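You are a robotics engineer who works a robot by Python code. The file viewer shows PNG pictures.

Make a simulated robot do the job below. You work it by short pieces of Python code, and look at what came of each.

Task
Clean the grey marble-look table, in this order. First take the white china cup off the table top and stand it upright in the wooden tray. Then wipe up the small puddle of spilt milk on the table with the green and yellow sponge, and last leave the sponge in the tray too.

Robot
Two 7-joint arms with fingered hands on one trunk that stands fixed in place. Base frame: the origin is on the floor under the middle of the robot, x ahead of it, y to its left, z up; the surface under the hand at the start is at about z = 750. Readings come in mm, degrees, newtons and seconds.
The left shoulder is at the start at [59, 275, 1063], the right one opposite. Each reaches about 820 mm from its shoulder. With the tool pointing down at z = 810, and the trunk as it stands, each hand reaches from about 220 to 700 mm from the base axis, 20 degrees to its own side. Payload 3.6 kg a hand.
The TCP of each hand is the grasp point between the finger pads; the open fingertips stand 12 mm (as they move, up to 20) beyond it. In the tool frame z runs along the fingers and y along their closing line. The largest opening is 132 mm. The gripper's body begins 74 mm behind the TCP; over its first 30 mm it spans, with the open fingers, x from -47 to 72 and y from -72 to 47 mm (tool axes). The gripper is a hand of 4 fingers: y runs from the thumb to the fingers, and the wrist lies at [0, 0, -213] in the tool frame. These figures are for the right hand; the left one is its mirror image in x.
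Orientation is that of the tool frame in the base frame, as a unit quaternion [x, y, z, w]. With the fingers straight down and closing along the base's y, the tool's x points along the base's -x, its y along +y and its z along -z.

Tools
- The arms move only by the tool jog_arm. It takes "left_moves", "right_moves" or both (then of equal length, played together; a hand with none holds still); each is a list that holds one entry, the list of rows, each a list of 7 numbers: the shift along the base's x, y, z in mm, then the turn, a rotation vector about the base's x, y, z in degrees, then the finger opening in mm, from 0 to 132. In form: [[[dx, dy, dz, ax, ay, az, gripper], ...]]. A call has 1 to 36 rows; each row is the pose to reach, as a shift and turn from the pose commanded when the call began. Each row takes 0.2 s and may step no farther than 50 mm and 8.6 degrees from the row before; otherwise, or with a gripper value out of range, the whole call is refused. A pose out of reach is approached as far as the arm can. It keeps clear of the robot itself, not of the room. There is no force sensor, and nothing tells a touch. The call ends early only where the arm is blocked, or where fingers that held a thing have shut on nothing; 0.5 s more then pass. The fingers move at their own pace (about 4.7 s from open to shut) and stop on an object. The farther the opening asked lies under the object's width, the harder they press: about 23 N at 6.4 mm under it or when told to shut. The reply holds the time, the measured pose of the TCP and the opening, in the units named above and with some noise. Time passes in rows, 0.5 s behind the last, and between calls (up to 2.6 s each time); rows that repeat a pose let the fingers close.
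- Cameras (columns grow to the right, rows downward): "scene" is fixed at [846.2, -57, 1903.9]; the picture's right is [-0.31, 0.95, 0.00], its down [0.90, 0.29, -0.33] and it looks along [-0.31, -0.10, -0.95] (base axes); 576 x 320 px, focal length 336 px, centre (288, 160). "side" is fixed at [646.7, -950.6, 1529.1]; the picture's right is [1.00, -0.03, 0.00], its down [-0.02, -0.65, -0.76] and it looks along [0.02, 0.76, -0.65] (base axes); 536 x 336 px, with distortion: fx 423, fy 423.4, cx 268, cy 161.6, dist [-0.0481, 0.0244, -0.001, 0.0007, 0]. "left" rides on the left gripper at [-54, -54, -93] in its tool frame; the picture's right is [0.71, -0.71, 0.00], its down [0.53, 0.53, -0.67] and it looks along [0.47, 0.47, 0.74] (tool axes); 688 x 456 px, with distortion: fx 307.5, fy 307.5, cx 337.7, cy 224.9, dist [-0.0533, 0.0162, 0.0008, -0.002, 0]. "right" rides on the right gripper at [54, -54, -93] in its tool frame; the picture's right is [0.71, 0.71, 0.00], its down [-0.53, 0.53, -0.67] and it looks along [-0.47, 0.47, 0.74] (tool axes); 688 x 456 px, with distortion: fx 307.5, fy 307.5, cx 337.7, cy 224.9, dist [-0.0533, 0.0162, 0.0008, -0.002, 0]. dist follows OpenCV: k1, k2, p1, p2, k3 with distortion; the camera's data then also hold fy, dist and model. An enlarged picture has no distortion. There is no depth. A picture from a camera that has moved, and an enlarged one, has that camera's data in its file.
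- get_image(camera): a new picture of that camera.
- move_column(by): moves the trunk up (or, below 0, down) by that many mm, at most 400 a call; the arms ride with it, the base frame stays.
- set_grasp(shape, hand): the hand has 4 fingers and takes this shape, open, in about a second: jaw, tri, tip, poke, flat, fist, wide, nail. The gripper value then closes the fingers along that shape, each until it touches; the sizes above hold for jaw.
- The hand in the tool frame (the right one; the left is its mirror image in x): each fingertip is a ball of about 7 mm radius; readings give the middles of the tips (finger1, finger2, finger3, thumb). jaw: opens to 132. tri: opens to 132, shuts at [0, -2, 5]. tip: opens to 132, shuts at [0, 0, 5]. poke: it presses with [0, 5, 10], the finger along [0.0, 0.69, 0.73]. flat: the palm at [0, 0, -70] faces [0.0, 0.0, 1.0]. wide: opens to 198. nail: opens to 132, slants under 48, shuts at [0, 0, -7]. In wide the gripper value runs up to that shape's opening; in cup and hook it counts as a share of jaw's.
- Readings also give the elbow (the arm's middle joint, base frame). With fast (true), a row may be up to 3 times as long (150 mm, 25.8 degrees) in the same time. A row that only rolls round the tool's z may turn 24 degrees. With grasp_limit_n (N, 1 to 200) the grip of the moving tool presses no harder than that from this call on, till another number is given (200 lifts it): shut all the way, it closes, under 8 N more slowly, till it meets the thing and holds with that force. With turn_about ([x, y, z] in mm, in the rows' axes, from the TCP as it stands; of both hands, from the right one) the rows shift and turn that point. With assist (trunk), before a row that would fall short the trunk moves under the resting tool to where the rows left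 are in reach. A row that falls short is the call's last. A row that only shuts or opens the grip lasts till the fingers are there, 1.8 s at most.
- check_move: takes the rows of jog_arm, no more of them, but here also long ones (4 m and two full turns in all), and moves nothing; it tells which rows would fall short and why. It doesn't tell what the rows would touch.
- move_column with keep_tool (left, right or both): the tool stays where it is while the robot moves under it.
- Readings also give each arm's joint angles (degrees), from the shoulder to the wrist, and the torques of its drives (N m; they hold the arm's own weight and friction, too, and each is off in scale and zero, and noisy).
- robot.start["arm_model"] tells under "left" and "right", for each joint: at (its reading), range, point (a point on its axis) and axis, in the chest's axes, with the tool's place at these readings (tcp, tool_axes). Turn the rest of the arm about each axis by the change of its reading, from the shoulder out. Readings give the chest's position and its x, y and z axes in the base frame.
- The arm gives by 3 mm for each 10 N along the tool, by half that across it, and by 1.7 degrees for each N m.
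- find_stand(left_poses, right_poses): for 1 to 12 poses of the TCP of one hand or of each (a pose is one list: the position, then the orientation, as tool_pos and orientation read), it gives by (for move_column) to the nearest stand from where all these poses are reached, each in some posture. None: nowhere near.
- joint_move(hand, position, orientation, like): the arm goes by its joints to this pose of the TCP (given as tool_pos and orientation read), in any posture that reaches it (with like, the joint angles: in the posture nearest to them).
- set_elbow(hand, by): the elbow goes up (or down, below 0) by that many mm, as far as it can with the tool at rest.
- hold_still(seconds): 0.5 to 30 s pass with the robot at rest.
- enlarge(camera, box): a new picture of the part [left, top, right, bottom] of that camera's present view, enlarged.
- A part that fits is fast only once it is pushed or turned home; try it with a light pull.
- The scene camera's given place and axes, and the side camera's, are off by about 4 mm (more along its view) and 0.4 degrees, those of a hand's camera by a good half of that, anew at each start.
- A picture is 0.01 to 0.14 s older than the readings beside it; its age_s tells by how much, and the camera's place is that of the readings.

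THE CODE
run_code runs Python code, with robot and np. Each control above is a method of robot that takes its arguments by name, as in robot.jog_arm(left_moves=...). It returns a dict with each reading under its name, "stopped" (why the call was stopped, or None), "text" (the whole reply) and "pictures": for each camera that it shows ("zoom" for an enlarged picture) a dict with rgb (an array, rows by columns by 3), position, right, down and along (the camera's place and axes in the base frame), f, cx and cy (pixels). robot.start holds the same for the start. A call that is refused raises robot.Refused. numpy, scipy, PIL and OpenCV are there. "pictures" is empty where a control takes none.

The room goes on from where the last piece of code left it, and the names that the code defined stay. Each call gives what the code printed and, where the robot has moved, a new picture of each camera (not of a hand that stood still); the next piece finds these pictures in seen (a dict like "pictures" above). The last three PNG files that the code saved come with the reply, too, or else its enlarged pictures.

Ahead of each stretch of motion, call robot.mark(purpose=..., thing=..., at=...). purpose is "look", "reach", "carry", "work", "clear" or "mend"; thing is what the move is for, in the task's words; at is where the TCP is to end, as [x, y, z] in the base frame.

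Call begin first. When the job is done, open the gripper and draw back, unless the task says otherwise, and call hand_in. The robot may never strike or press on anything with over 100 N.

Request:
begin()

```text
The code runs in /workdir/runs/start0.
t: 0.0
left_tool_pos: [444.6, 95.9, 1062.3]
left_orientation: [0.0, 1.0, 0.001, -0.001]
left_grip_width: 132.0
left_shape: jaw
left_fingertips: [[-72.8, -0.4, 5.4], [0.4, 73.7, 5.3], [72.4, 0.0, 5.5], [-0.4, -73.0, 4.6]]
left_joint angles: [105.0, 39.8, -54.3, 86.8, -74.5, 113.2, -14.8]
left_joint torques: [14.85, 6.08, 4.33, -1.22, -0.03, -0.05, -0.02]
left_elbow: [351.8, 338.8, 1158.4]
right_tool_pos: [379.4, -362.1, 997.2]
right_orientation: [0.0, 1.0, 0.0, 0.0]
right_grip_width: 131.7
right_shape: jaw
right_fingertips: [[71.9, -0.5, 5.2], [-0.1, 71.6, 5.7], [-72.1, 0.4, 4.9], [-0.5, -72.4, 5.1]]
right_joint angles: [64.9, 81.3, -26.0, 115.5, 107.0, -115.2, -36.1]
right_joint torques: [9.15, 6.16, 5.14, -0.3, 0.0, -0.05, 0.03]
right_elbow: [202.3, -553.4, 1079.1]
trunk travel left (down, up): [-318.0, 358.0]
chest position: [19.2, 0.4, 1040.8]
chest axes: [[0.9965, -0.0002, -0.0838], [0.0002, 1.0, 0.0], [0.0838, -0.0001, 0.9965]]
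at 0 s; pictures: scene, right, left, side
```

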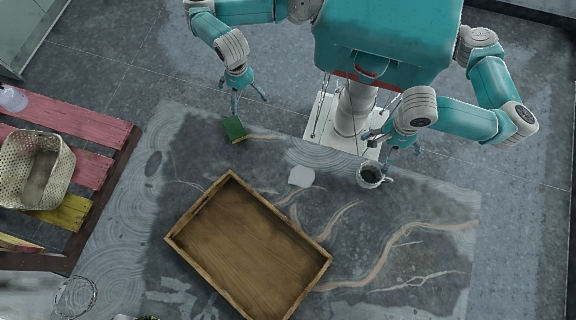

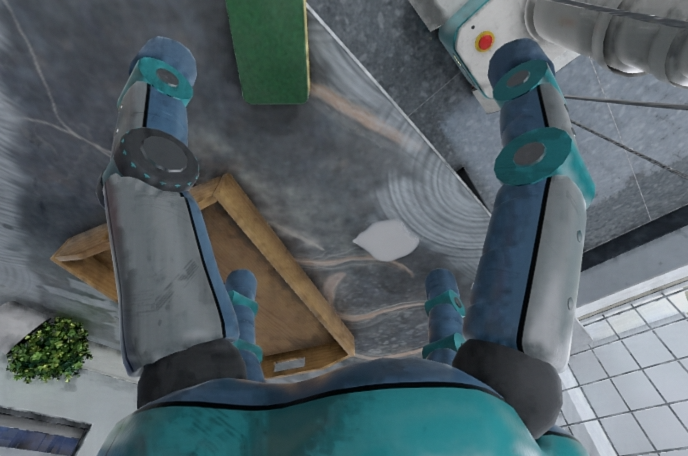

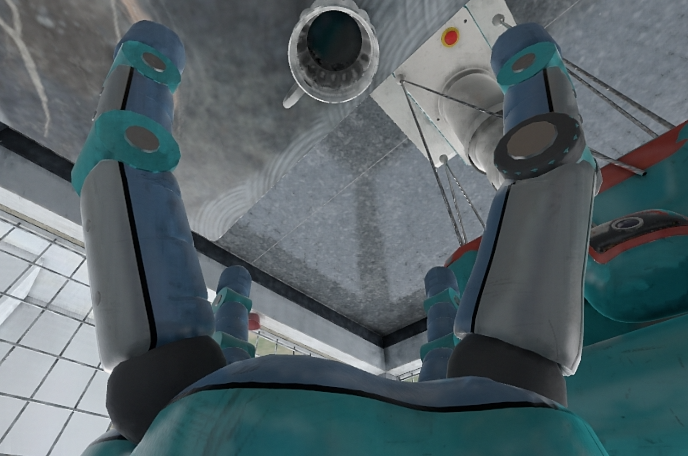

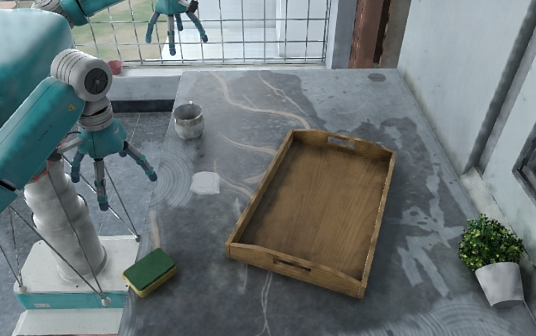

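```python
import cv2, json
from PIL import Image
print({k:v for k,v in robot.start.items() if k not in('pictures','text')})
for k,p in robot.start['pictures'].items():
    print(k,{a:b for a,b in p.items() if a!='rgb'})
Z={}
def zoom(cam,box,name):
    r=robot.enlarge(camera=cam,box=box)
    p=r['pictures']['zoom']; Z[name]=p
    Image.fromarray(p['rgb']).save(name+'.png')
    print(name,p['rgb'].shape,{a:b for a,b in p.items() if a!='rgb'})
    return p
zoom('side',[155,85,225,155],'s_cup')
zoom('scene',[340,145,405,205],'c_cup')
zoom('left',[260,0,410,130],'l_cup')
```

```text
{'stopped': None, 't': 0.0, 'left_tool_pos': [444.6, 95.9, 1062.3], 'left_orientation': [0.0, 1.0, 0.001, -0.001], 'left_grip_width': 132.0, 'left_shape': 'jaw', 'left_fingertips': [[-72.8, -0.4, 5.4], [0.4, 73.7, 5.3], [72.4, 0.0, 5.5], [-0.4, -73.0, 4.6]], 'left_joint angles': [105.0, 39.8, -54.3, 86.8, -74.5, 113.2, -14.8], 'left_joint torques': [14.85, 6.08, 4.33, -1.22, -0.03, -0.05, -0.02], 'left_elbow': [351.8, 338.8, 1158.4], 'right_tool_pos': [379.4, -362.1, 997.2], 'right_orientation': [0.0, 1.0, 0.0, 0.0], 'right_grip_width': 131.7, 'right_shape': 'jaw', 'right_fingertips': [[71.9, -0.5, 5.2], [-0.1, 71.6, 5.7], [-72.1, 0.4, 4.9], [-0.5, -72.4, 5.1]], 'right_joint angles': [64.9, 81.3, -26.0, 115.5, 107.0, -115.2, -36.1], 'right_joint torques': [9.15, 6.16, 5.14, -0.3, 0.0, -0.05, 0.03], 'right_elbow': [202.3, -553.4, 1079.1], 'trunk travel left (down, up)': [-318.0, 358.0], 'chest position': [19.2, 0.4, 1040.8], 'chest axes': [[0.9965, -0.0002, -0.0838], [0.0002, 1.0, 0.0], [0.0838, -0.0001, 0.9965]], 'arm_model': {'left': {'at': [104.95, 39.84, -54.29, 86.84, -74.54, 113.23, -14.75], 'range': [[-66.0, 170.0], [-23.0, 147.0], [-147.0, 147.0], [2.0, 144.0], [-164.0, 164.0], [-115.0, 115.0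], [-172.0, 172.0]], 'point': [[18.9, 214.6, 1.4], [38.3, 275.2, 25.6], [121.7, 303.0, 57.6], [320.8, 341.6, 143.9], [364.9, 269.8, 191.2], [404.1, 95.8, 272.1], [408.7, 95.8, 217.3]], 'axis': [[0.0003, -0.9554, -0.2955], [-0.2589, -0.2855, 0.9228], [-0.8913, -0.2976, -0.3421], [0.4275, -0.2999, -0.8528], [-0.2001, 0.8886, -0.4128], [0.9637, 0.2546, 0.081], [-0.0838, 0.0002, 0.9965]], 'slides': [False, False, False, False, False, False, False], 'tcp': [421.9, 95.8, 59.9], 'tool_axes': [[-0.9965, 0.0001, -0.0838], [0.0001, 1.0, -0.0002], [0.0838, -0.0002, -0.9965]]}, 'right': {'at': [64.87, 81.28, -25.96, 115.52, 106.98, -115.23, -36.14], 'range': [[-66.0, 170.0], [-23.0, 147.0], [-147.0, 147.0], [2.0, 144.0], [-164.0, 164.0], [-115.0, 115.0], [-172.0, 172.0]], 'point': [[18.9, -214.5, 1.4], [37.1, -279.2, 12.5], [74.1, -364.7, 20.8], [182.0, -553.5, 56.6], [247.3, -505.4, 109.3], [344.4, -362.2, 201.1], [349.0, -362.3, 146.3]], 'axis': [[-0.0003, -0.9553, 0.2956], [-0.4239, -0.2676, -0.8653], [0.3956, -0.9141, 0.0889], [-0.547, -0.1567, 0.8223], [0.4954, 0.7312, 0.4689], [0.8051, -0.5892, 0.0682], [0.0839, -0.0007, -0.9965]], 'slides': [False, False, False, False, False, False, False], 'tcp': [362.2, -362.4, -11.0], 'tool_axes': [[-0.9965, -0.0007, -0.0839], [-0.0006, 1.0, -0.0007], [0.0839, -0.0007, -0.9965]]}}}
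scene {'position': array([ 846.2,  -57. , 1903.9]), 'right': array([-0.3058,  0.9521,  0.    ]), 'down': array([ 0.8999,  0.2891, -0.3265]), 'along': array([-0.3108, -0.0998, -0.9452]), 'f': 336.2, 'cx': 288.0, 'cy': 160.0, 'age_s': 0.067}
right {'position': array([ 324.8, -415. , 1092. ]), 'right': array([-7.077e-01,  7.065e-01,  7.000e-04]), 'down': array([0.5261, 0.5263, 0.6681]), 'along': array([ 0.4717,  0.4732, -0.744 ]), 'f': 307.5, 'cx': 337.7, 'cy': 224.9, 'fy': 307.5, 'dist': array([-0.0533,  0.0162,  0.0008, -0.002 ,  0.    ]), 'model': 'radial', 'age_s': 0.075}
left {'position': array([ 500.3,   42.1, 1156.7]), 'right': array([-7.086e-01, -7.056e-01,  3.000e-04]), 'down': array([-0.5244,  0.527 ,  0.6687]), 'along': array([-0.472 ,  0.4737, -0.7435]), 'f': 307.5, 'cx': 337.7, 'cy': 224.9, 'fy': 307.5, 'dist': array([-0.0533,  0.0162,  0.0008, -0.002 ,  0.    ]), 'model': 'radial', 'age_s': 0.071}
side {'position': array([ 646.7, -950.6, 1529.1]), 'right': array([ 0.9995, -0.0319,  0.    ]), 'down': array([-0.0207, -0.649 , -0.7605]), 'along': array([ 0.0243,  0.7601, -0.6493]), 'f': 423.0, 'cx': 268.0, 'cy': 161.6, 'fy': 423.4, 'dist': array([-0.0481,  0.0244, -0.001 ,  0.0007,  0.    ]), 'model': 'radial', 'age_s': 0.093}
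s_cup (332, 536, 3) {'position': array([ 646.7, -950.6, 1529.1]), 'right': array([ 0.9995, -0.0319,  0.    ]), 'down': array([-0.0207, -0.649 , -0.7605]), 'along': array([ 0.0243,  0.7601, -0.6493]), 'f': 1998.2, 'cx': 637.7, 'cy': 362.7, 'age_s': 0.093}
c_cup (320, 576, 3) {'position': array([ 846.2,  -57. , 1903.9]), 'right': array([-0.3058,  0.9521,  0.    ]), 'down': array([ 0.8999,  0.2891, -0.3265]), 'along': array([-0.3108, -0.0998, -0.9452]), 'f': 1793.2, 'cx': -162.7, 'cy': 80.0, 'age_s': 0.067}
l_cup (452, 688, 3) {'position': array([ 500.3,   42.1, 1156.7]), 'right': array([-7.086e-01, -7.056e-01,  3.000e-04]), 'down': array([-0.5244,  0.527 ,  0.6687]), 'along': array([-0.472 ,  0.4737, -0.7435]), 'f': 1019.5, 'cx': 351.6, 'cy': 768.5, 'age_s': 0.071}
at 0 s; pictures: s_cup.png, c_cup.png, l_cup.png
```

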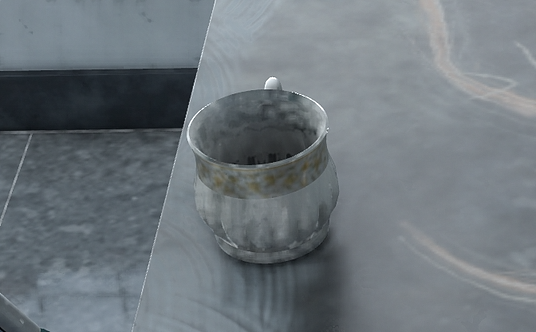

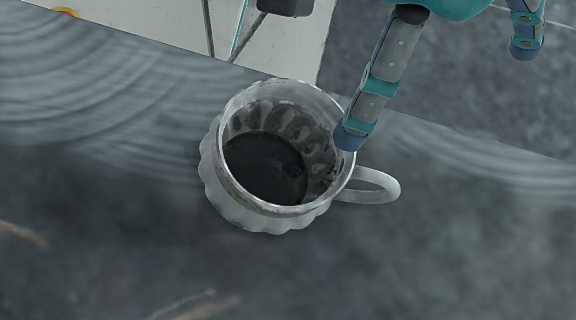

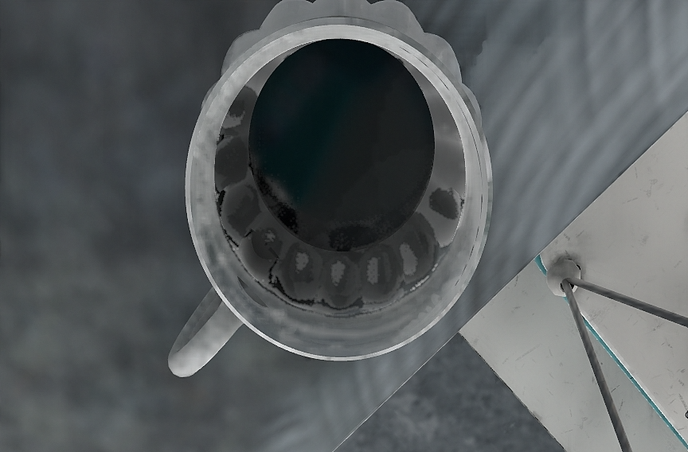

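```python
zoom('side',[110,235,190,310],'s_sp')
zoom('scene',[205,105,265,155],'c_sp')
zoom('right',[190,0,350,120],'r_sp')
```

```text
s_sp (332, 536, 3) {'position': array([ 646.7, -950.6, 1529.1]), 'right': array([ 0.9995, -0.0319,  0.    ]), 'down': array([-0.0207, -0.649 , -0.7605]), 'along': array([ 0.0243,  0.7601, -0.6493]), 'f': 1831.3, 'cx': 783.8, 'cy': -318.8, 'age_s': 0.093}
c_sp (320, 576, 3) {'position': array([ 846.2,  -57. , 1903.9]), 'right': array([-0.3058,  0.9521,  0.    ]), 'down': array([ 0.8999,  0.2891, -0.3265]), 'along': array([-0.3108, -0.0998, -0.9452]), 'f': 2151.8, 'cx': 627.2, 'cy': 352.0, 'age_s': 0.067}
r_sp (452, 688, 3) {'position': array([ 324.8, -415. , 1092. ]), 'right': array([-7.077e-01,  7.065e-01,  7.000e-04]), 'down': array([0.5261, 0.5263, 0.6681]), 'along': array([ 0.4717,  0.4732, -0.744 ]), 'f': 1096.5, 'cx': 591.9, 'cy': 829.1, 'age_s': 0.075}
at 0 s; pictures: s_sp.png, c_sp.png, r_sp.png
```

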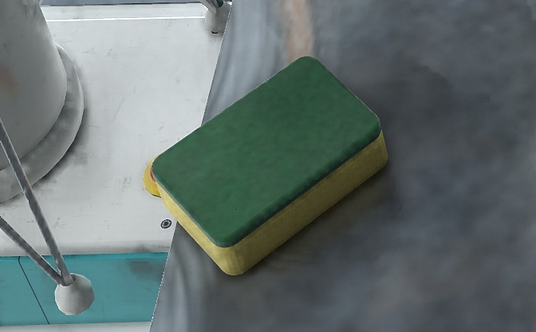

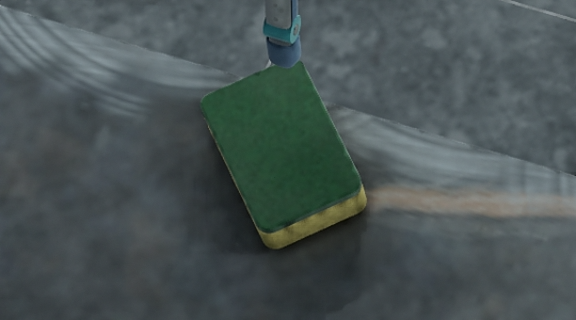

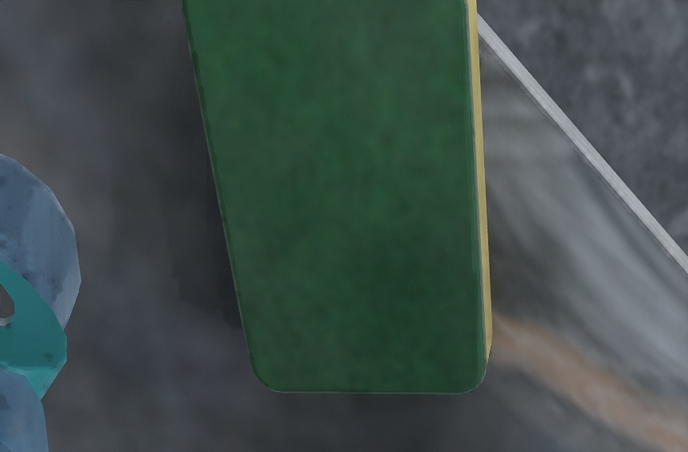

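```python
zoom('side',[175,160,240,205],'s_pu')
zoom('scene',[270,152,335,202],'c_pu')
zoom('right',[335,200,440,280],'r_pu')
```

```text
s_pu (332, 536, 3) {'position': array([ 646.7, -950.6, 1529.1]), 'right': array([ 0.9995, -0.0319,  0.    ]), 'down': array([-0.0207, -0.649 , -0.7605]), 'along': array([ 0.0243,  0.7601, -0.6493]), 'f': 3114.2, 'cx': 714.6, 'cy': 11.4, 'age_s': 0.093}
c_pu (320, 576, 3) {'position': array([ 846.2,  -57. , 1903.9]), 'right': array([-0.3058,  0.9521,  0.    ]), 'down': array([ 0.8999,  0.2891, -0.3265]), 'along': array([-0.3108, -0.0998, -0.9452]), 'f': 2151.8, 'cx': 195.2, 'cy': 51.2, 'age_s': 0.067}
r_pu (452, 688, 3) {'position': array([ 324.8, -415. , 1092. ]), 'right': array([-7.077e-01,  7.065e-01,  7.000e-04]), 'down': array([0.5261, 0.5263, 0.6681]), 'along': array([ 0.4717,  0.4732, -0.744 ]), 'f': 1724.6, 'cx': 61.8, 'cy': 140.8, 'age_s': 0.075}
at 0 s; pictures: s_pu.png, c_pu.png, r_pu.png
```

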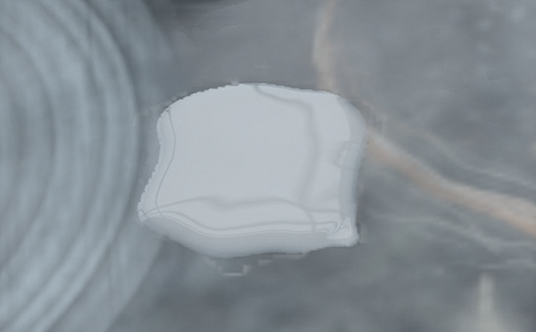

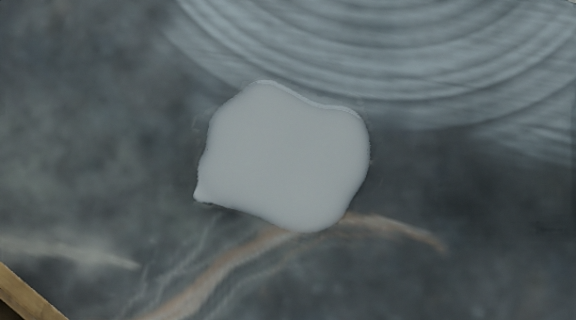

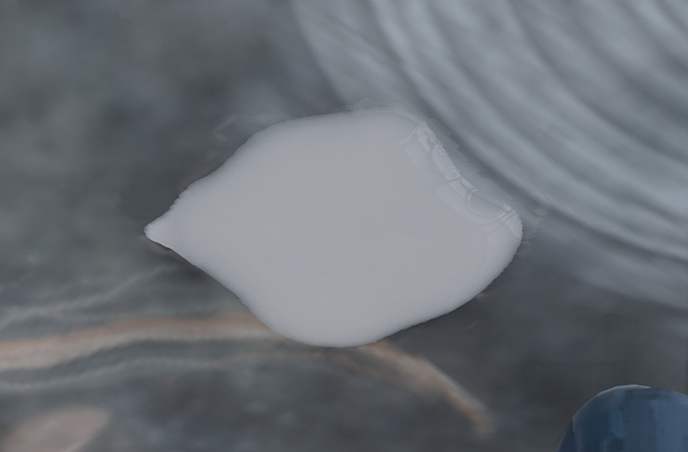

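```python
zoom('side',[210,115,410,310],'s_tr')
zoom('scene',[150,160,345,320],'c_tr')
```

```text
s_tr (332, 536, 3) {'position': array([ 646.7, -950.6, 1529.1]), 'right': array([ 0.9995, -0.0319,  0.    ]), 'down': array([-0.0207, -0.649 , -0.7605]), 'along': array([ 0.0243,  0.7601, -0.6493]), 'f': 713.8, 'cx': 196.2, 'cy': 78.7, 'age_s': 0.093}
c_tr (320, 576, 3) {'position': array([ 846.2,  -57. , 1903.9]), 'right': array([-0.3058,  0.9521,  0.    ]), 'down': array([ 0.8999,  0.2891, -0.3265]), 'along': array([-0.3108, -0.0998, -0.9452]), 'f': 672.4, 'cx': 369.0, 'cy': 0.0, 'age_s': 0.067}
at 0 s; pictures: s_tr.png, c_tr.png
```

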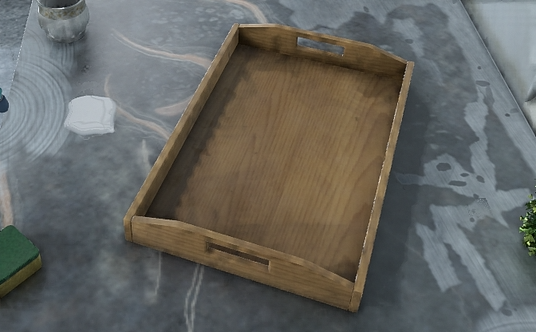

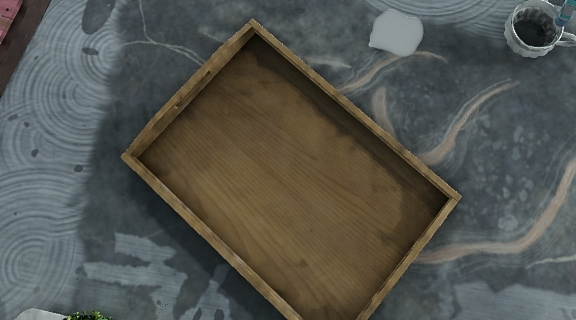

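```python
def ray(p,uv):
    u,v=uv
    if 'dist' in p:
        K=np.array([[p['f'],0,p['cx']],[0,p.get('fy',p['f']),p['cy']],[0,0,1]])
        x,y=cv2.undistortPoints(np.array([[[u,v]]],float),K,np.array(p['dist'])).ravel()
    else:
        x=(u-p['cx'])/p['f']; y=(v-p['cy'])/p['f']
    d=np.array(p['right'])*x+np.array(p['down'])*y+np.array(p['along'])
    return np.array(p['position'],float),d/np.linalg.norm(d)
def onz(p,uv,z):
    o,d=ray(p,uv); return o+d*(z-o[2])/d[2]
def tri(*obs):
    A=np.zeros((3,3));b=np.zeros(3);rs=[ray(p,uv) for p,uv in obs]
    for o,d in rs:
        M=np.eye(3)-np.outer(d,d);A+=M;b+=M@o
    X=np.linalg.solve(A,b)
    return X.round(1),[round(float(np.linalg.norm(np.cross(X-o,d))),1) for o,d in rs]
def proj(p,X):
    X=np.atleast_2d(X)-p['position']
    c=np.stack([X@p['right'],X@p['down'],X@p['along']],1)
    K=np.array([[p['f'],0,p['cx']],[0,p.get('fy',p['f']),p['cy']],[0,0,1]],float)
    return cv2.projectPoints(c,np.zeros(3),np.zeros(3),K,np.array(p.get('dist',np.zeros(5)),float))[0].reshape(-1,2)
np.set_printoptions(precision=1,suppress=True)
print('puddle tip',tri((Z['s_pu'],(356,243)),(Z['c_pu'],(195,198)),(Z['r_pu'],(146,232))))
for n,pts in [('s_pu',[(356,243),(220,256),(139,213),(160,120),(240,84),(340,96),(364,135)]),('c_pu',[(195,198),(211,120),(260,81),(310,101),(358,112),(369,160),(343,215),(305,232)]),('r_pu',[(146,232),(260,130),(380,109),(430,125),(520,220),(480,290),(340,346),(275,333)])]:
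    print(n,[onz(Z[n],q,750).round(0)[:2].tolist() for q in pts])
print('sponge corners')
print(tri((Z['s_sp'],(306,55)),(Z['c_sp'],(362,186)),(Z['r_sp'],(482,388))))
print(tri((Z['s_sp'],(381,122)),(Z['c_sp'],(265,230)),(Z['r_sp'],(260,387))))
print(tri((Z['s_sp'],(224,243)),(Z['c_sp'],(201,99))))
print('bottom',tri((Z['s_sp'],(388,162)),(Z['c_sp'],(273,249))))
print('tray')
print(tri((Z['s_tr'],(124,220)),(Z['c_tr'],(253,19))))
print(tri((Z['s_tr'],(361,295)),(Z['c_tr'],(122,155))))
print(tri((Z['s_tr'],(234,24)),(Z['c_tr'],(461,198))))
print('tray floor',tri((Z['s_tr'],(240,45)),(Z['c_tr'],(440,205))))
from scipy.optimize import least_squares
rim={'s_cup':[(187,135),(329,122),(260,168),(256,89),(205,160),(310,152),(205,106),(305,96)],
'c_cup':[(216,145),(285,77),(285,216),(240,93),(235,195),(335,195),(330,92)],
'l_cup':[(186,190),(492,195),(338,361),(338,25),(230,70),(445,70),(230,308),(450,305)]}
def res(x):
    return [np.linalg.norm(onz(Z[n],q,x[2])[:2]-x[:2])-x[3] for n in rim for q in rim[n]]
s=least_squares(res,[400,100,830,40]);print('rim',s.x,s.fun)
print('handle',tri((Z['s_cup'],(273,79)),(Z['c_cup'],(399,186)),(Z['l_cup'],(176,371))))
```

```text
puddle tip (array([ 547.5, -154.9,  746.9]), [3.8, 2.1, 3.2])
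s_pu [[545.0, -161.0], [497.0, -166.0], [466.0, -143.0], [469.0, -94.0], [497.0, -75.0], [534.0, -83.0], [545.0, -104.0]]
c_pu [[549.0, -153.0], [503.0, -158.0], [473.0, -139.0], [475.0, -108.0], [473.0, -81.0], [498.0, -67.0], [533.0, -72.0], [549.0, -89.0]]
r_pu [[549.0, -157.0], [502.0, -163.0], [475.0, -146.0], [469.0, -133.0], [472.0, -86.0], [497.0, -71.0], [541.0, -81.0], [551.0, -99.0]]
sponge corners
(array([ 425. , -353.8,  775.2]), [3.9, 3.0, 3.6])
(array([ 468.5, -397.5,  777. ]), [3.1, 4.2, 4.3])
(array([ 400.2, -460.1,  770.2]), [0.8, 0.8])
bottom (array([ 464.5, -395.8,  739.1]), [1.3, 1.3])
tray
(array([ 571.9, -357.8,  781.9]), [0.8, 0.8])
(array([ 857. , -478.2,  782.1]), [1.0, 1.0])
(array([749. ,  67.9, 783.6]), [3.0, 3.0])
tray floor (array([763.2,  42. , 755.6]), [7.5, 7.5])
rim [446.4 103.9 828.4  44.4] [ 3.4 -4.1 -0.2  1.4  3.  -2.6  3.6 -2.7 -6.2 -1.5  4.6 -7.   1.2  4.5
  4.2 -1.3  2.2 -5.5  3.7  2.5  4.5 -5.2 -2.5]
handle (array([446.3, 181.7, 813. ]), [4.7, 5.0, 6.9])
at 0 s; pictures: none, as the robot has not moved
```

```python
zoom('side',[55,105,175,220],'s_rh')
zoom('side',[130,0,225,62],'s_lh')
zoom('scene',[205,55,285,125],'c_rh')
```

```text
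s_rh (332, 536, 3) {'position': array([ 646.7, -950.6, 1529.1]), 'right': array([ 1., -0.,  0.]), 'down': array([-0. , -0.6, -0.8]), 'along': array([ 0. ,  0.8, -0.6]), 'f': 1207.2, 'cx': 709.0, 'cy': 162.9, 'age_s': 0.093}
s_lh (332, 536, 3) {'position': array([ 646.7, -950.6, 1529.1]), 'right': array([ 1., -0.,  0.]), 'down': array([-0. , -0.6, -0.8]), 'along': array([ 0. ,  0.8, -0.6]), 'f': 2216.6, 'cx': 746.6, 'cy': 854.4, 'age_s': 0.093}
c_rh (320, 576, 3) {'position': array([ 846.2,  -57. , 1903.9]), 'right': array([-0.3,  1. ,  0. ]), 'down': array([ 0.9,  0.3, -0.3]), 'along': array([-0.3, -0.1, -0.9]), 'f': 1537.0, 'cx': 484.6, 'cy': 480.0, 'age_s': 0.067}
at 0 s; pictures: s_rh.png, s_lh.png, c_rh.png
```

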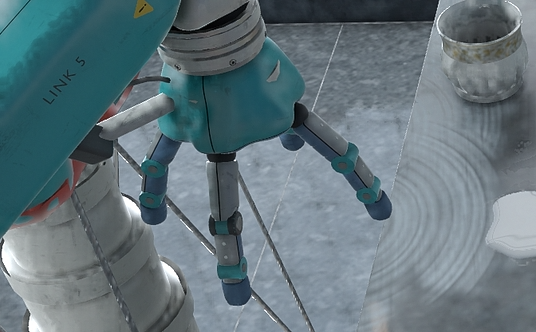

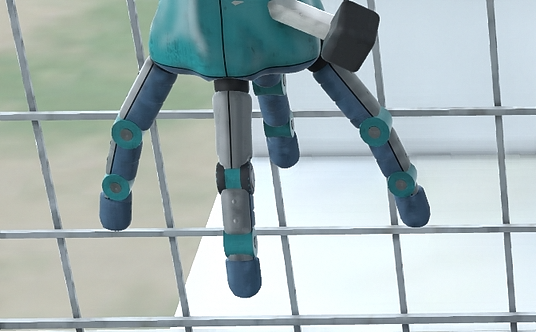

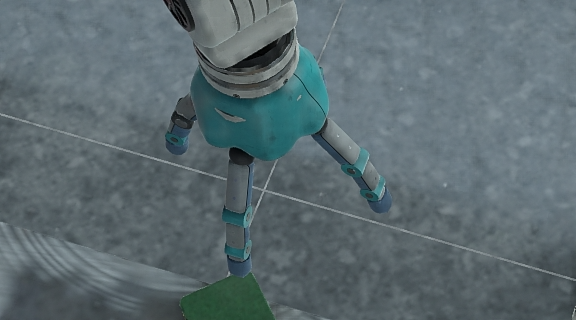

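```python
def ony(p,uv,y):
    o,d=ray(p,uv); return o+d*(y-o[1])/d[1]
L0=np.array(robot.start['left_tool_pos']);R0=np.array(robot.start['right_tool_pos'])
for q in [(158,62),(126,133),(117,186),(115,214),(320,62),(375,131),(401,184),(414,211)]:
    print(ony(Z['s_lh'],q,95.9)-L0)
from scipy.spatial.transform import Rotation as Rot
def tips(r,h):
    return np.array(r[h+'_tool_pos'])+Rot.from_quat(r[h+'_orientation']).apply(np.array(r[h+'_fingertips']))
for n,h in [('s_lh','left'),('s_rh','right'),('c_rh','right'),('c_cup','left'),('c_sp','right')]:
    print(n,proj(Z[n],tips(robot.start,h)).tolist())
P0=robot.start['pictures']
for h in ('left','right'): print(h,proj(P0[h],tips(robot.start,h)))
def ortho(p,x0,x1,y0,y1,z,s=2):
    xs=np.arange(x0,x1,1/s);ys=np.arange(y1,y0,-1/s)
    X,Y=np.meshgrid(xs,ys)
    uv=proj(p,np.stack([X.ravel(),Y.ravel(),np.full(X.size,z)],1)).astype(np.float32)
    return cv2.remap(p['rgb'],uv[:,0].reshape(X.shape),uv[:,1].reshape(X.shape),cv2.INTER_CUBIC)
Image.fromarray(np.hstack([ortho(P0[c],330,780,-520,280,750,1) for c in ('scene','side','right')])).save('o.png')
```

```text
[-42.3  -0.   72. ]
[-63.5  -0.   37.9]
[-72.7  -0.   11.3]
[-76.3  -0.   -3.1]
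[33.7 -0.  71.1]
[55.9 -0.  37.3]
[65.7 -0.  10.4]
[70.7 -0.  -3.7]
s_lh [[418.52412317408647, 214.80083210470502], [288.77284284318307, 154.79897349034627], [123.80986405141903, 218.108415377038], [251.3033803881192, 281.70529502387444]]
s_rh [[160.48356039474822, 214.8314822258341], [297.0403250013771, 142.8412224520171], [382.7449927337915, 208.78402843649718], [243.6429074115676, 292.68373755734444]]
c_rh [[301.54532614809705, 80.63014072343793], [365.9074094177299, 197.29515977495862], [228.00227150352117, 259.3970299217875], [165.5206654724633, 139.97565854574424]]
c_cup [[333.74187292136753, 130.0716934209784], [510.11952900064483, 40.68322975779918], [395.9448021359131, -123.47899338984422], [226.13143418987966, -40.52817431533478]]
c_sp [[370.9234566073358, -207.1178029871869], [461.0303731848219, -43.78677631505798], [267.9631801049296, 43.15584189050247], [180.48893166144853, -124.03407803595809]]
left [[173.9  68.8]
 [242.1 282.1]
 [438.1 279.8]
 [510.6  69.1]]
right [[498.8  66.4]
 [431.7 276.9]
 [237.5 278.9]
 [163.4  67. ]]
at 0 s; pictures: o.png
```

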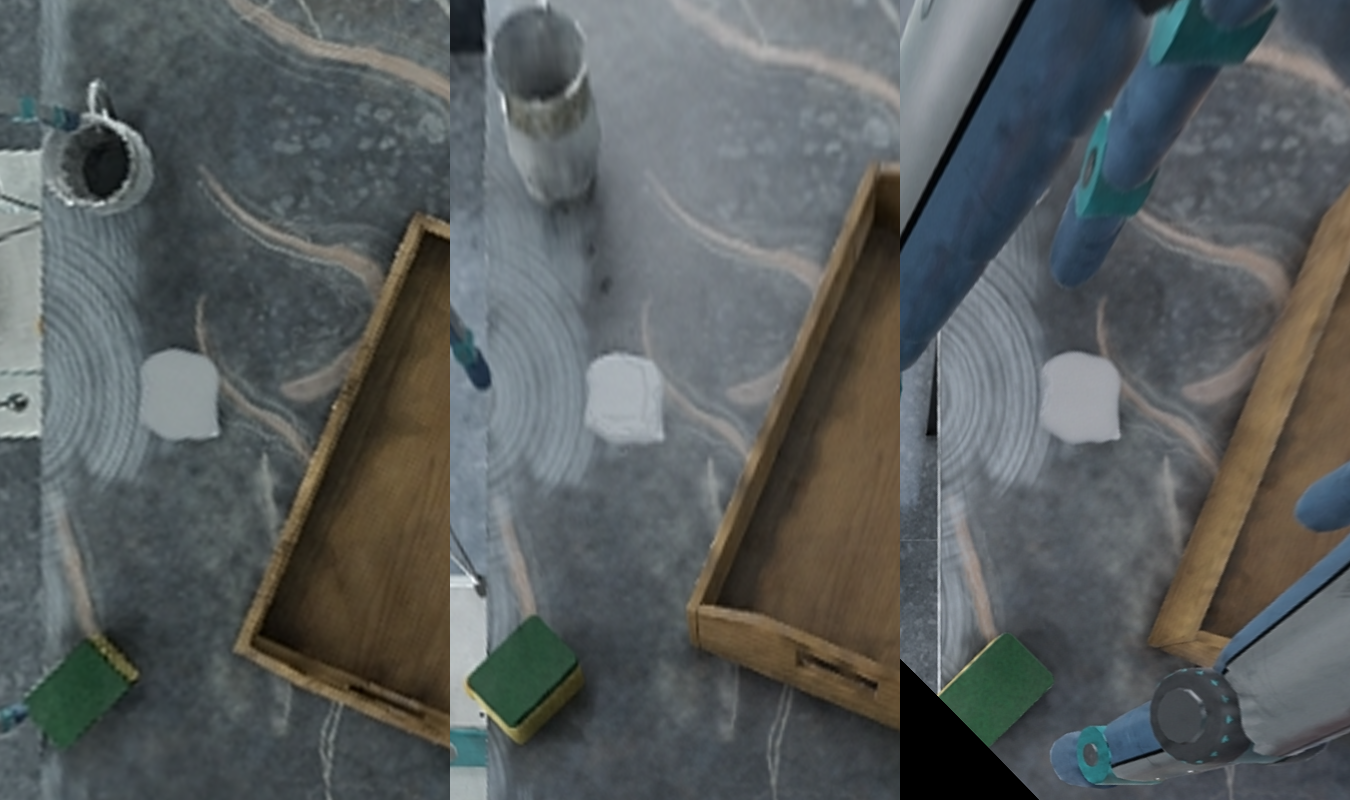

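```python
zoom('left',[95,5,215,125],'l_t1');zoom('left',[470,5,590,125],'l_t2');zoom('left',[195,245,485,365],'l_t3')
zoom('right',[105,20,225,140],'r_t1');zoom('right',[465,20,585,140],'r_t2');zoom('right',[195,245,485,365],'r_t3')
Image.fromarray(np.vstack([np.hstack([Z[a+'_t%d'%i]['rgb'] for i in (1,2)]) for a in 'lr'])).save('a.png')
Image.fromarray(np.vstack([Z[a+'_t3']['rgb'] for a in 'lr'])).save('b.png')
```

```text
l_t1 (452, 688, 3) {'position': array([ 500.3,   42.1, 1156.7]), 'right': array([-0.7, -0.7,  0. ]), 'down': array([-0.5,  0.5,  0.7]), 'along': array([-0.5,  0.5, -0.7]), 'f': 1087.6, 'cx': 1008.3, 'cy': 810.1, 'age_s': 0.071}
l_t2 (452, 688, 3) {'position': array([ 500.3,   42.1, 1156.7]), 'right': array([-0.7, -0.7,  0. ]), 'down': array([-0.5,  0.5,  0.7]), 'along': array([-0.5,  0.5, -0.7]), 'f': 1076.0, 'cx': -356.4, 'cy': 808.1, 'age_s': 0.071}
l_t3 (452, 688, 3) {'position': array([ 500.3,   42.1, 1156.7]), 'right': array([-0.7, -0.7,  0. ]), 'down': array([-0.5,  0.5,  0.7]), 'along': array([-0.5,  0.5, -0.7]), 'f': 715.0, 'cx': 337.0, 'cy': 36.2, 'age_s': 0.071}
r_t1 (452, 688, 3) {'position': array([ 324.8, -415. , 1092. ]), 'right': array([-0.7,  0.7,  0. ]), 'down': array([0.5, 0.5, 0.7]), 'along': array([ 0.5,  0.5, -0.7]), 'f': 1092.8, 'cx': 973.8, 'cy': 756.9, 'age_s': 0.075}
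r_t2 (452, 688, 3) {'position': array([ 324.8, -415. , 1092. ]), 'right': array([-0.7,  0.7,  0. ]), 'down': array([0.5, 0.5, 0.7]), 'along': array([ 0.5,  0.5, -0.7]), 'f': 1081.1, 'cx': -340.0, 'cy': 755.4, 'age_s': 0.075}
r_t3 (452, 688, 3) {'position': array([ 324.8, -415. , 1092. ]), 'right': array([-0.7,  0.7,  0. ]), 'down': array([0.5, 0.5, 0.7]), 'along': array([ 0.5,  0.5, -0.7]), 'f': 715.0, 'cx': 337.0, 'cy': 36.2, 'age_s': 0.075}
at 0 s; pictures: r_t3.png, a.png, b.png
```

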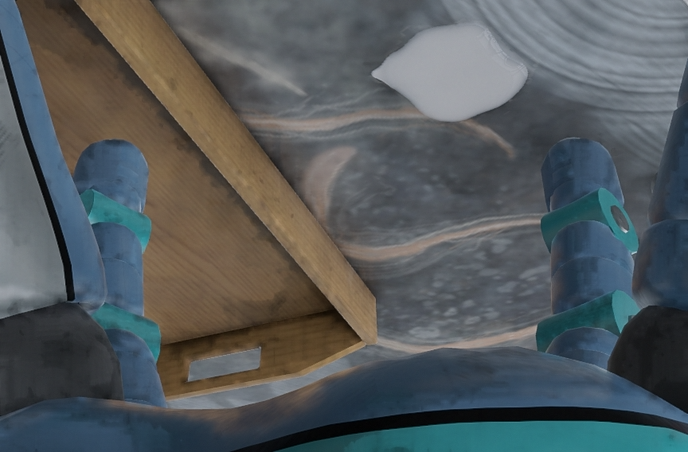

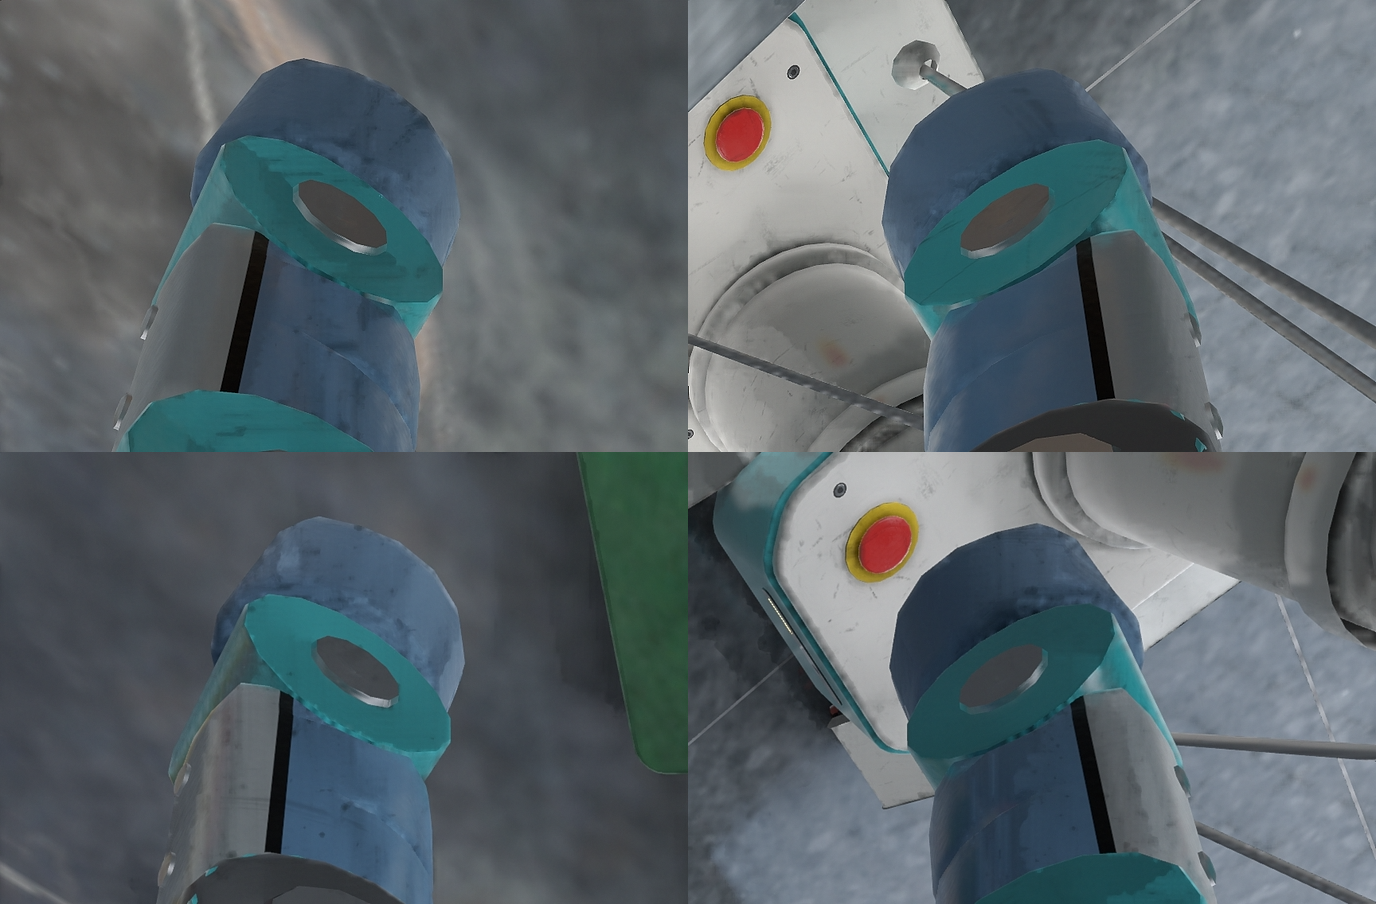

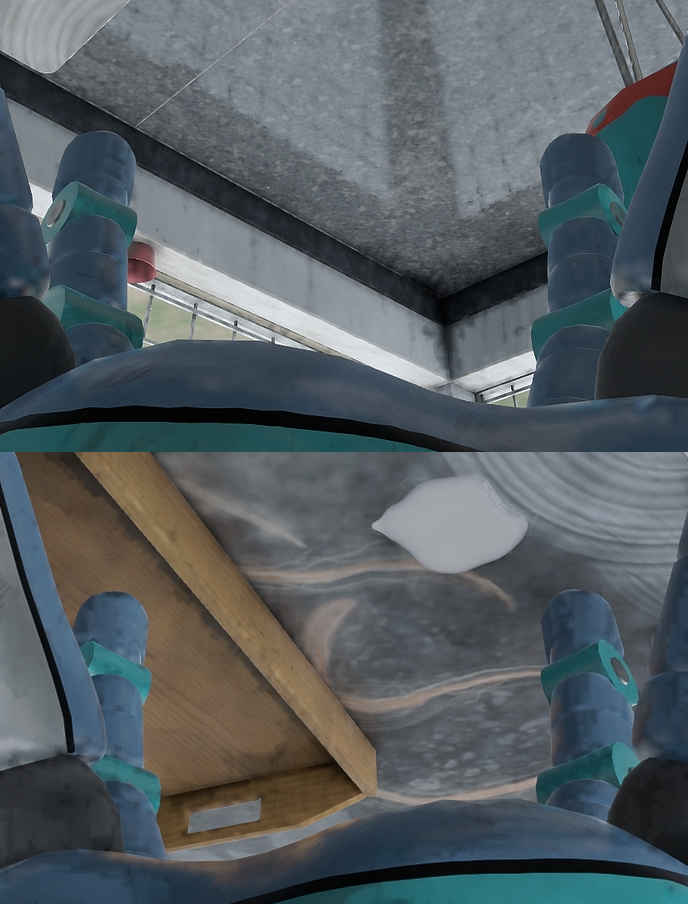

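```python
def hp(im):
    g=cv2.cvtColor(im,cv2.COLOR_RGB2GRAY).astype(np.float32)
    return cv2.GaussianBlur(g,(0,0),1.5)-cv2.GaussianBlur(g,(0,0),10)
x0,x1,y0,y1=330,800,-560,520
O={c:hp(ortho(P0[c],x0,x1,y0,y1,750,1)) for c in P0}
feats=[]
for fx,fy in [(510,-115),(530,-40),(545,95),(590,-140),(595,-200),(625,-105),(600,45),(405,-270),(415,-190),(430,-30),(655,-460),(650,-500),(580,250),(660,15),(420,-100),(540,300),(520,360),(420,400),(410,250),(600,330)]:
    r=28;i=int(y1-fy);j=int(fx-x0)
    T=O['scene'][i-r:i+r,j-r:j+r];ob={'scene':proj(P0['scene'],[fx,fy,750])[0]};txt=''
    for c in ('side','right','left'):
        m=cv2.matchTemplate(O[c][i-r-14:i+r+14,j-r-14:j+r+14],T,cv2.TM_CCOEFF_NORMED)
        m=cv2.resize(m,None,fx=5,fy=5,interpolation=cv2.INTER_CUBIC)
        _,v,_,l=cv2.minMaxLoc(m);dx=(l[0]-2)/5-14;dy=-((l[1]-2)/5-14)
        if v>0.65: ob[c]=proj(P0[c],[fx+dx,fy+dy,750])[0];txt+=f' {c} {v:.2f} ({dx:.1f},{dy:.1f})'
    print(fx,fy,txt)
    if len(ob)>1:feats.append(ob)
CN={'s':'side','c':'scene','l':'left','r':'right'};CI=['side','scene','left','right']
TL=tips(robot.start,'left');TR=tips(robot.start,'right')
known=[('s_lh',(414,211),TL[0]),('s_lh',(283,152),TL[1]),('s_lh',(115,214),TL[2]),('s_lh',(244,280),TL[3]),
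('s_rh',(153,211),TR[0]),('s_rh',(292,137),TR[1]),('s_rh',(380,206),TR[2]),('s_rh',(237,291),TR[3]),
('c_rh',(380,201),TR[1]),('c_rh',(239,266),TR[2]),('c_rh',(177,143),TR[3]),('c_cup',(348,136),TL[0]),('c_cup',(526,47),TL[1]),
('l_t3',(100,163),TL[1]),('l_t3',(577,165),TL[2]),('r_t3',(113,171),TR[2]),('r_t3',(577,170),TR[1])]
free=[[('s_sp',(306,55)),('c_sp',(362,186)),('r_sp',(482,388))],[('s_sp',(381,122)),('c_sp',(265,230)),('r_sp',(260,387))],[('s_tr',(124,220)),('c_tr',(253,19))],[('s_tr',(361,295)),('c_tr',(122,155))],[('s_tr',(234,24)),('c_tr',(461,198))]]
def corr(p,c):
    q=dict(p);R=Rot.from_rotvec(np.radians(c[3:6]));q['position']=p['position']+c[:3]
    for k in('right','down','along'):q[k]=R.apply(p[k])
    return q
def perp(p,uv,X):
    o,d=ray(p,uv);return np.cross(X-o,d)
def ba(x):
    C={n:x[6*i:6*i+6] for i,n in enumerate(CI)};zt=x[24];rm=x[25:29];r=[]
    for n in CI:
        s=1 if n in('side','scene') else .55
        r+=list(C[n][:3]/(4*s))+list(C[n][3:]/(.35*s))
    for n,uv,X in known:r+=list(perp(corr(Z[n],C[CN[n[0]]]),uv,X)/1.2)
    for n in rim:
        for q in rim[n]: r.append((np.linalg.norm(onz(corr(Z[n],C[CN[n[0]]]),q,rm[2])[:2]-rm[:2])-rm[3])/1.2)
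    k=29
    for ob in feats:
        X=np.array([x[k],x[k+1],zt]);k+=2
        for c,uv in ob.items():r+=list(perp(corr(P0[c],C[c]),uv,X)/.8)
    for ob in free:
        X=x[k:k+3];k+=3
        for n,uv in ob:r+=list(perp(corr(Z[n],C[CN[n[0]]]),uv,X)/1.5)
    return np.array(r)
xx=np.concatenate([np.zeros(24),[750,446,104,828,44]]+[onz(P0['scene'],f['scene'],750)[:2] for f in feats]+[tri(*[(Z[n],uv) for n,uv in ob])[0] for ob in free])
s=least_squares(ba,xx)
np.set_printoptions(precision=2,suppress=True)
C={n:s.x[6*i:6*i+6] for i,n in enumerate(CI)};print(C,s.x[24:29],s.x[-15:].reshape(-1,3),s.cost,np.abs(s.fun).max())
print(np.sqrt(np.diag(np.linalg.inv(s.jac.T@s.jac)))[24:29])
```

```text
510 -115  side 0.84 (-2.6,-1.4) right 0.98 (1.4,-1.8)
530 -40  side 0.95 (-4.6,-3.6) right 0.99 (0.6,-2.6)
545 95  side 0.93 (-4.6,-4.6)
590 -140  side 0.98 (-4.4,-4.6) right 0.99 (1.4,-2.6)
595 -200  side 0.69 (-5.4,-3.6) right 0.97 (1.6,-3.4)
625 -105  side 0.96 (-4.8,-4.4) right 0.98 (1.6,-2.4)
600 45  side 0.95 (-4.6,-4.4) right 0.97 (1.4,-1.6)
405 -270  side 0.95 (-4.6,-5.4) right 0.97 (-0.6,-4.4)
415 -190  side 0.98 (-4.6,-4.6) right 0.99 (0.2,-3.6)
430 -30  side 0.86 (-5.4,-3.6) right 0.78 (2.4,-6.4)
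655 -460  side 0.97 (-3.6,-6.2)
650 -500  side 0.98 (-3.4,-6.2) right 0.75 (3.4,-8.6)
580 250  side 0.90 (-5.4,-4.4)
660 15  side 0.95 (-4.6,-4.4) right 0.98 (1.8,-1.4)
420 -100  side 0.93 (-4.8,-4.6) right 0.95 (-0.2,-3.4)
540 300  side 0.94 (-5.4,-4.0)
520 360  side 0.95 (-5.6,-4.4)
420 400  side 0.75 (-6.4,-4.6) left 0.89 (4.4,-9.8)
410 250  left 0.94 (4.2,-9.8)
600 330  side 0.90 (-4.6,-5.2)
{'side': array([-1.1 , -0.79, -2.56,  0.07, -0.28, -0.1 ]), 'scene': array([-2.79, -1.75, -0.13, -0.35, -0.11,  0.13]), 'left': array([-1.75,  1.49, -0.93, -0.  ,  0.06,  0.27]), 'right': array([ 1.69, -2.8 , -1.85,  0.09,  0.02, -0.03])} [752.84 447.   100.56 828.44  44.25] [[ 427.31 -359.37  779.69]
 [ 470.37 -402.54  780.76]
 [ 574.99 -365.15  789.79]
 [ 857.37 -484.47  790.56]
 [ 750.43   58.05  790.25]] 41.18803963421722 2.279756072855683
[0.98 0.71 0.95 0.95 0.27]
at 0 s; pictures: none, as the robot has not moved
```

```python
A=np.array([575,-365.]);u=np.array([.383,.924]);v=np.array([.924,-.383])
def Q(yaw,tilt=(0,0,0)): return (Rot.from_rotvec(np.radians(tilt))*Rot.from_euler('z',yaw,degrees=True)*Rot.from_quat([0,1,0,0])).as_quat().tolist()
for a,b in [(100,85),(180,85),(260,85),(340,85)]:
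    p=A+u*a+v*b
    for h in('left','right'):
        r=robot.find_stand(**{h+'_poses':[[p[0],p[1],815]+Q(45)]})
        print(a,b,p,h,r['text'])
```

```text
100 85 [ 691.84 -305.16] left by: None
100 85 [ 691.84 -305.16] right by: None
180 85 [ 722.48 -231.23] left by: None
180 85 [ 722.48 -231.23] right by: None
260 85 [ 753.12 -157.31] left by: None
260 85 [ 753.12 -157.31] right by: None
340 85 [783.76 -83.39] left by: None
340 85 [783.76 -83.39] right by: None
at 0 s; pictures: scene, side
```

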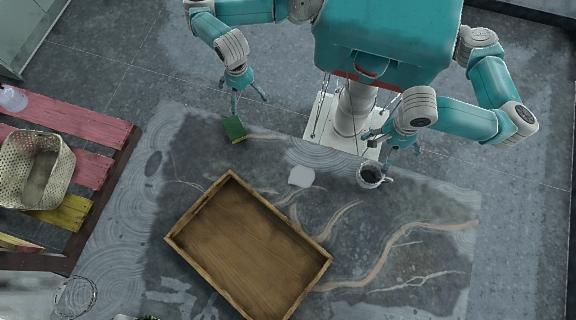

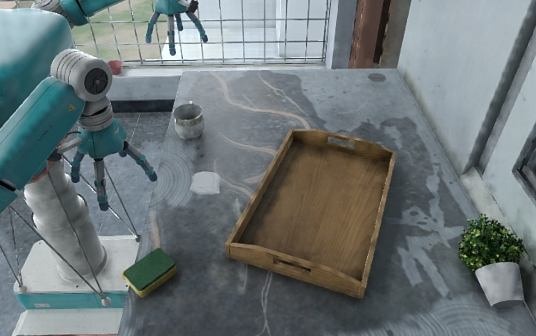

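```python
AM=robot.start['arm_model']
def fk(h,q,r=robot.start,full=False):
    m=AM[h];R=np.eye(3);t=np.zeros(3);pts=[]
    for i in range(7):
        p=np.array(m['point'][i]);a=np.array(m['axis'][i]);a=a/np.linalg.norm(a)
        pts.append(R@p+t)
        Ri=Rot.from_rotvec(a*np.radians(q[i]-m['at'][i])).as_matrix()
        t=t+R@(p-Ri@p);R=R@Ri
    Cx=np.array(r['chest axes']).T;cp=np.array(r['chest position'])
    P=Cx@(R@np.array(m['tcp'])+t)+cp;RR=Cx@R@np.array(m['tool_axes']).T
    if full:return P,RR,[Cx@p+cp for p in pts]
    return P,RR
for h in('left','right'):
    P,RR,pts=fk(h,robot.start[h+'_joint angles'],full=True);print(P,np.array(pts))
    q=list(robot.start[h+'_joint angles'])
    for e in (2,10,20,30):
        q[3]=e;pts=fk(h,q,full=True)[2];print(e,np.linalg.norm(pts[5]-pts[1]))
def Rt(az,lean,roll=0):
    # fingers lean by 'lean' deg from straight down toward azimuth az
    return Rot.from_euler('z',az,degrees=True)*Rot.from_euler('y',-lean,degrees=True)*Rot.from_euler('z',roll,degrees=True)*Rot.from_quat([0,1,0,0])
for a,b in [(80,70),(150,70),(220,70),(300,70),(380,70)]:
    p=A+u*a+v*b
    for h in('left','right'):
        sh=np.array([59,275 if h=='left' else -275]);d=p-sh;az=np.degrees(np.arctan2(d[1],d[0]))
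        print(a,b,p.round(),h,round(np.linalg.norm(d)),[(l,robot.find_stand(**{h+'_poses':[[p[0],p[1],805]+Rt(az,l,45).as_quat().tolist()]})['by']) for l in (0,10,20,30,45,60)])
```

```text
[ 444.53   95.66 1065.37] [[  38.19  215.   1040.61]
 [  59.56  275.58 1063.12]
 [ 145.37  303.28 1088.07]
 [ 351.    341.64 1157.52]
 [ 398.86  269.81 1200.97]
 [ 444.6    95.78 1278.32]
 [ 444.59   95.75 1223.32]]
2 600.9519541092594
10 602.8299480593918
20 601.054344167531
30 594.7117636662316
[ 379.19 -362.06  999.54] [[  38.11 -214.1  1040.61]
 [  57.17 -278.81 1050.16]
 [  94.7  -364.32 1055.36]
 [ 205.15 -553.15 1082.07]
 [ 274.68 -505.09 1129.1 ]
 [ 379.24 -361.94 1212.39]
 [ 379.23 -362.02 1157.39]]
2 601.0094840482601
10 602.8870581276775
20 601.1101373686491
30 594.765340812283
80 70 [ 670. -318.] left 852 [(0, None), (10, None), (20, None), (30, None), (45, None), (60, None)]
80 70 [ 670. -318.] right 613 [(0, None), (10, -100.0), (20, -100.0), (30, -100.0), (45, 0.0), (60, 0.0)]
150 70 [ 697. -253.] left 828 [(0, None), (10, None), (20, None), (30, None), (45, None), (60, None)]
150 70 [ 697. -253.] right 639 [(0, None), (10, None), (20, -100.0), (30, -200.0), (45, -100.0), (60, 0.0)]
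220 70 [ 724. -189.] left 811 [(0, None), (10, None), (20, None), (30, None), (45, None), (60, None)]
220 70 [ 724. -189.] right 671 [(0, None), (10, None), (20, None), (30, -200.0), (45, -200.0), (60, -100.0)]
300 70 [ 755. -115.] left 797 [(0, None), (10, None), (20, None), (30, None), (45, None), (60, -300.0)]
300 70 [ 755. -115.] right 714 [(0, None), (10, None), (20, None), (30, None), (45, -200.0), (60, -200.0)]
380 70 [785. -41.] left 792 [(0, None), (10, None), (20, None), (30, None), (45, None), (60, -300.0)]
380 70 [785. -41.] right 763 [(0, None), (10, None), (20, None), (30, None), (45, None), (60, -200.0)]
at 0 s; pictures: scene, side
```

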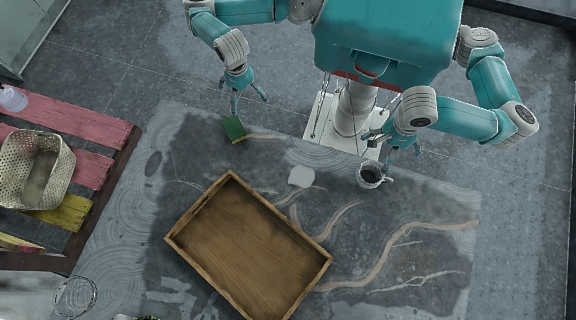

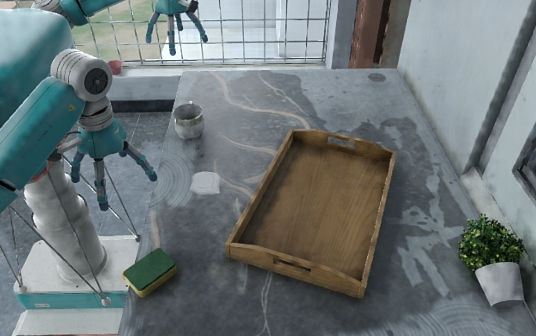

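```python
def fs(p,R,h='right'): return robot.find_stand(**{h+'_poses':[[float(x) for x in p]+R.as_quat().tolist()]})['by']
for lean in (0,10,15):
  for roll in (-45,45,135):
    print(lean,roll,[(x,fs([x,-300,810],Rt(0,lean,roll))) for x in (600,620,640,650,660,670,680,690,700,710)])
for z in (700,800,900,1000,1100,1200):
    print(z,[(x,fs([x,-275,z],Rt(0,90,0))) for x in (820,840,860,880,900,920,950)])
```

```text
0 -45 [(600, -100.0), (620, -100.0), (640, -100.0), (650, None), (660, None), (670, None), (680, None), (690, None), (700, None), (710, None)]
0 45 [(600, -100.0), (620, -100.0), (640, -100.0), (650, None), (660, None), (670, None), (680, None), (690, None), (700, None), (710, None)]
0 135 [(600, -100.0), (620, -100.0), (640, -100.0), (650, None), (660, None), (670, None), (680, None), (690, None), (700, None), (710, None)]
10 -45 [(600, -100.0), (620, -100.0), (640, -100.0), (650, -100.0), (660, -100.0), (670, -100.0), (680, -200.0), (690, None), (700, None), (710, None)]
10 45 [(600, -100.0), (620, -100.0), (640, -100.0), (650, -100.0), (660, -100.0), (670, -100.0), (680, -200.0), (690, None), (700, None), (710, None)]
10 135 [(600, -100.0), (620, -100.0), (640, -100.0), (650, -100.0), (660, -100.0), (670, -100.0), (680, -200.0), (690, None), (700, None), (710, None)]
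15 -45 [(600, -100.0), (620, -100.0), (640, -100.0), (650, -100.0), (660, -100.0), (670, -100.0), (680, -100.0), (690, -100.0), (700, -200.0), (710, None)]
15 45 [(600, -100.0), (620, -100.0), (640, -100.0), (650, -100.0), (660, -100.0), (670, -100.0), (680, -100.0), (690, -100.0), (700, -200.0), (710, None)]
15 135 [(600, -100.0), (620, -100.0), (640, -100.0), (650, -100.0), (660, -100.0), (670, -100.0), (680, -100.0), (690, -100.0), (700, -200.0), (710, None)]
700 [(820, -300.0), (840, -300.0), (860, -300.0), (880, -300.0), (900, -300.0), (920, None), (950, None)]
800 [(820, -300.0), (840, -300.0), (860, -300.0), (880, -300.0), (900, -300.0), (920, None), (950, None)]
900 [(820, -300.0), (840, -300.0), (860, -300.0), (880, -300.0), (900, None), (920, None), (950, None)]
1000 [(820, -100.0), (840, -200.0), (860, -200.0), (880, None), (900, None), (920, None), (950, None)]
1100 [(820, 0.0), (840, None), (860, None), (880, None), (900, None), (920, None), (950, None)]
1200 [(820, 100.0), (840, None), (860, None), (880, None), (900, None), (920, None), (950, None)]
at 0 s; pictures: scene, side
```

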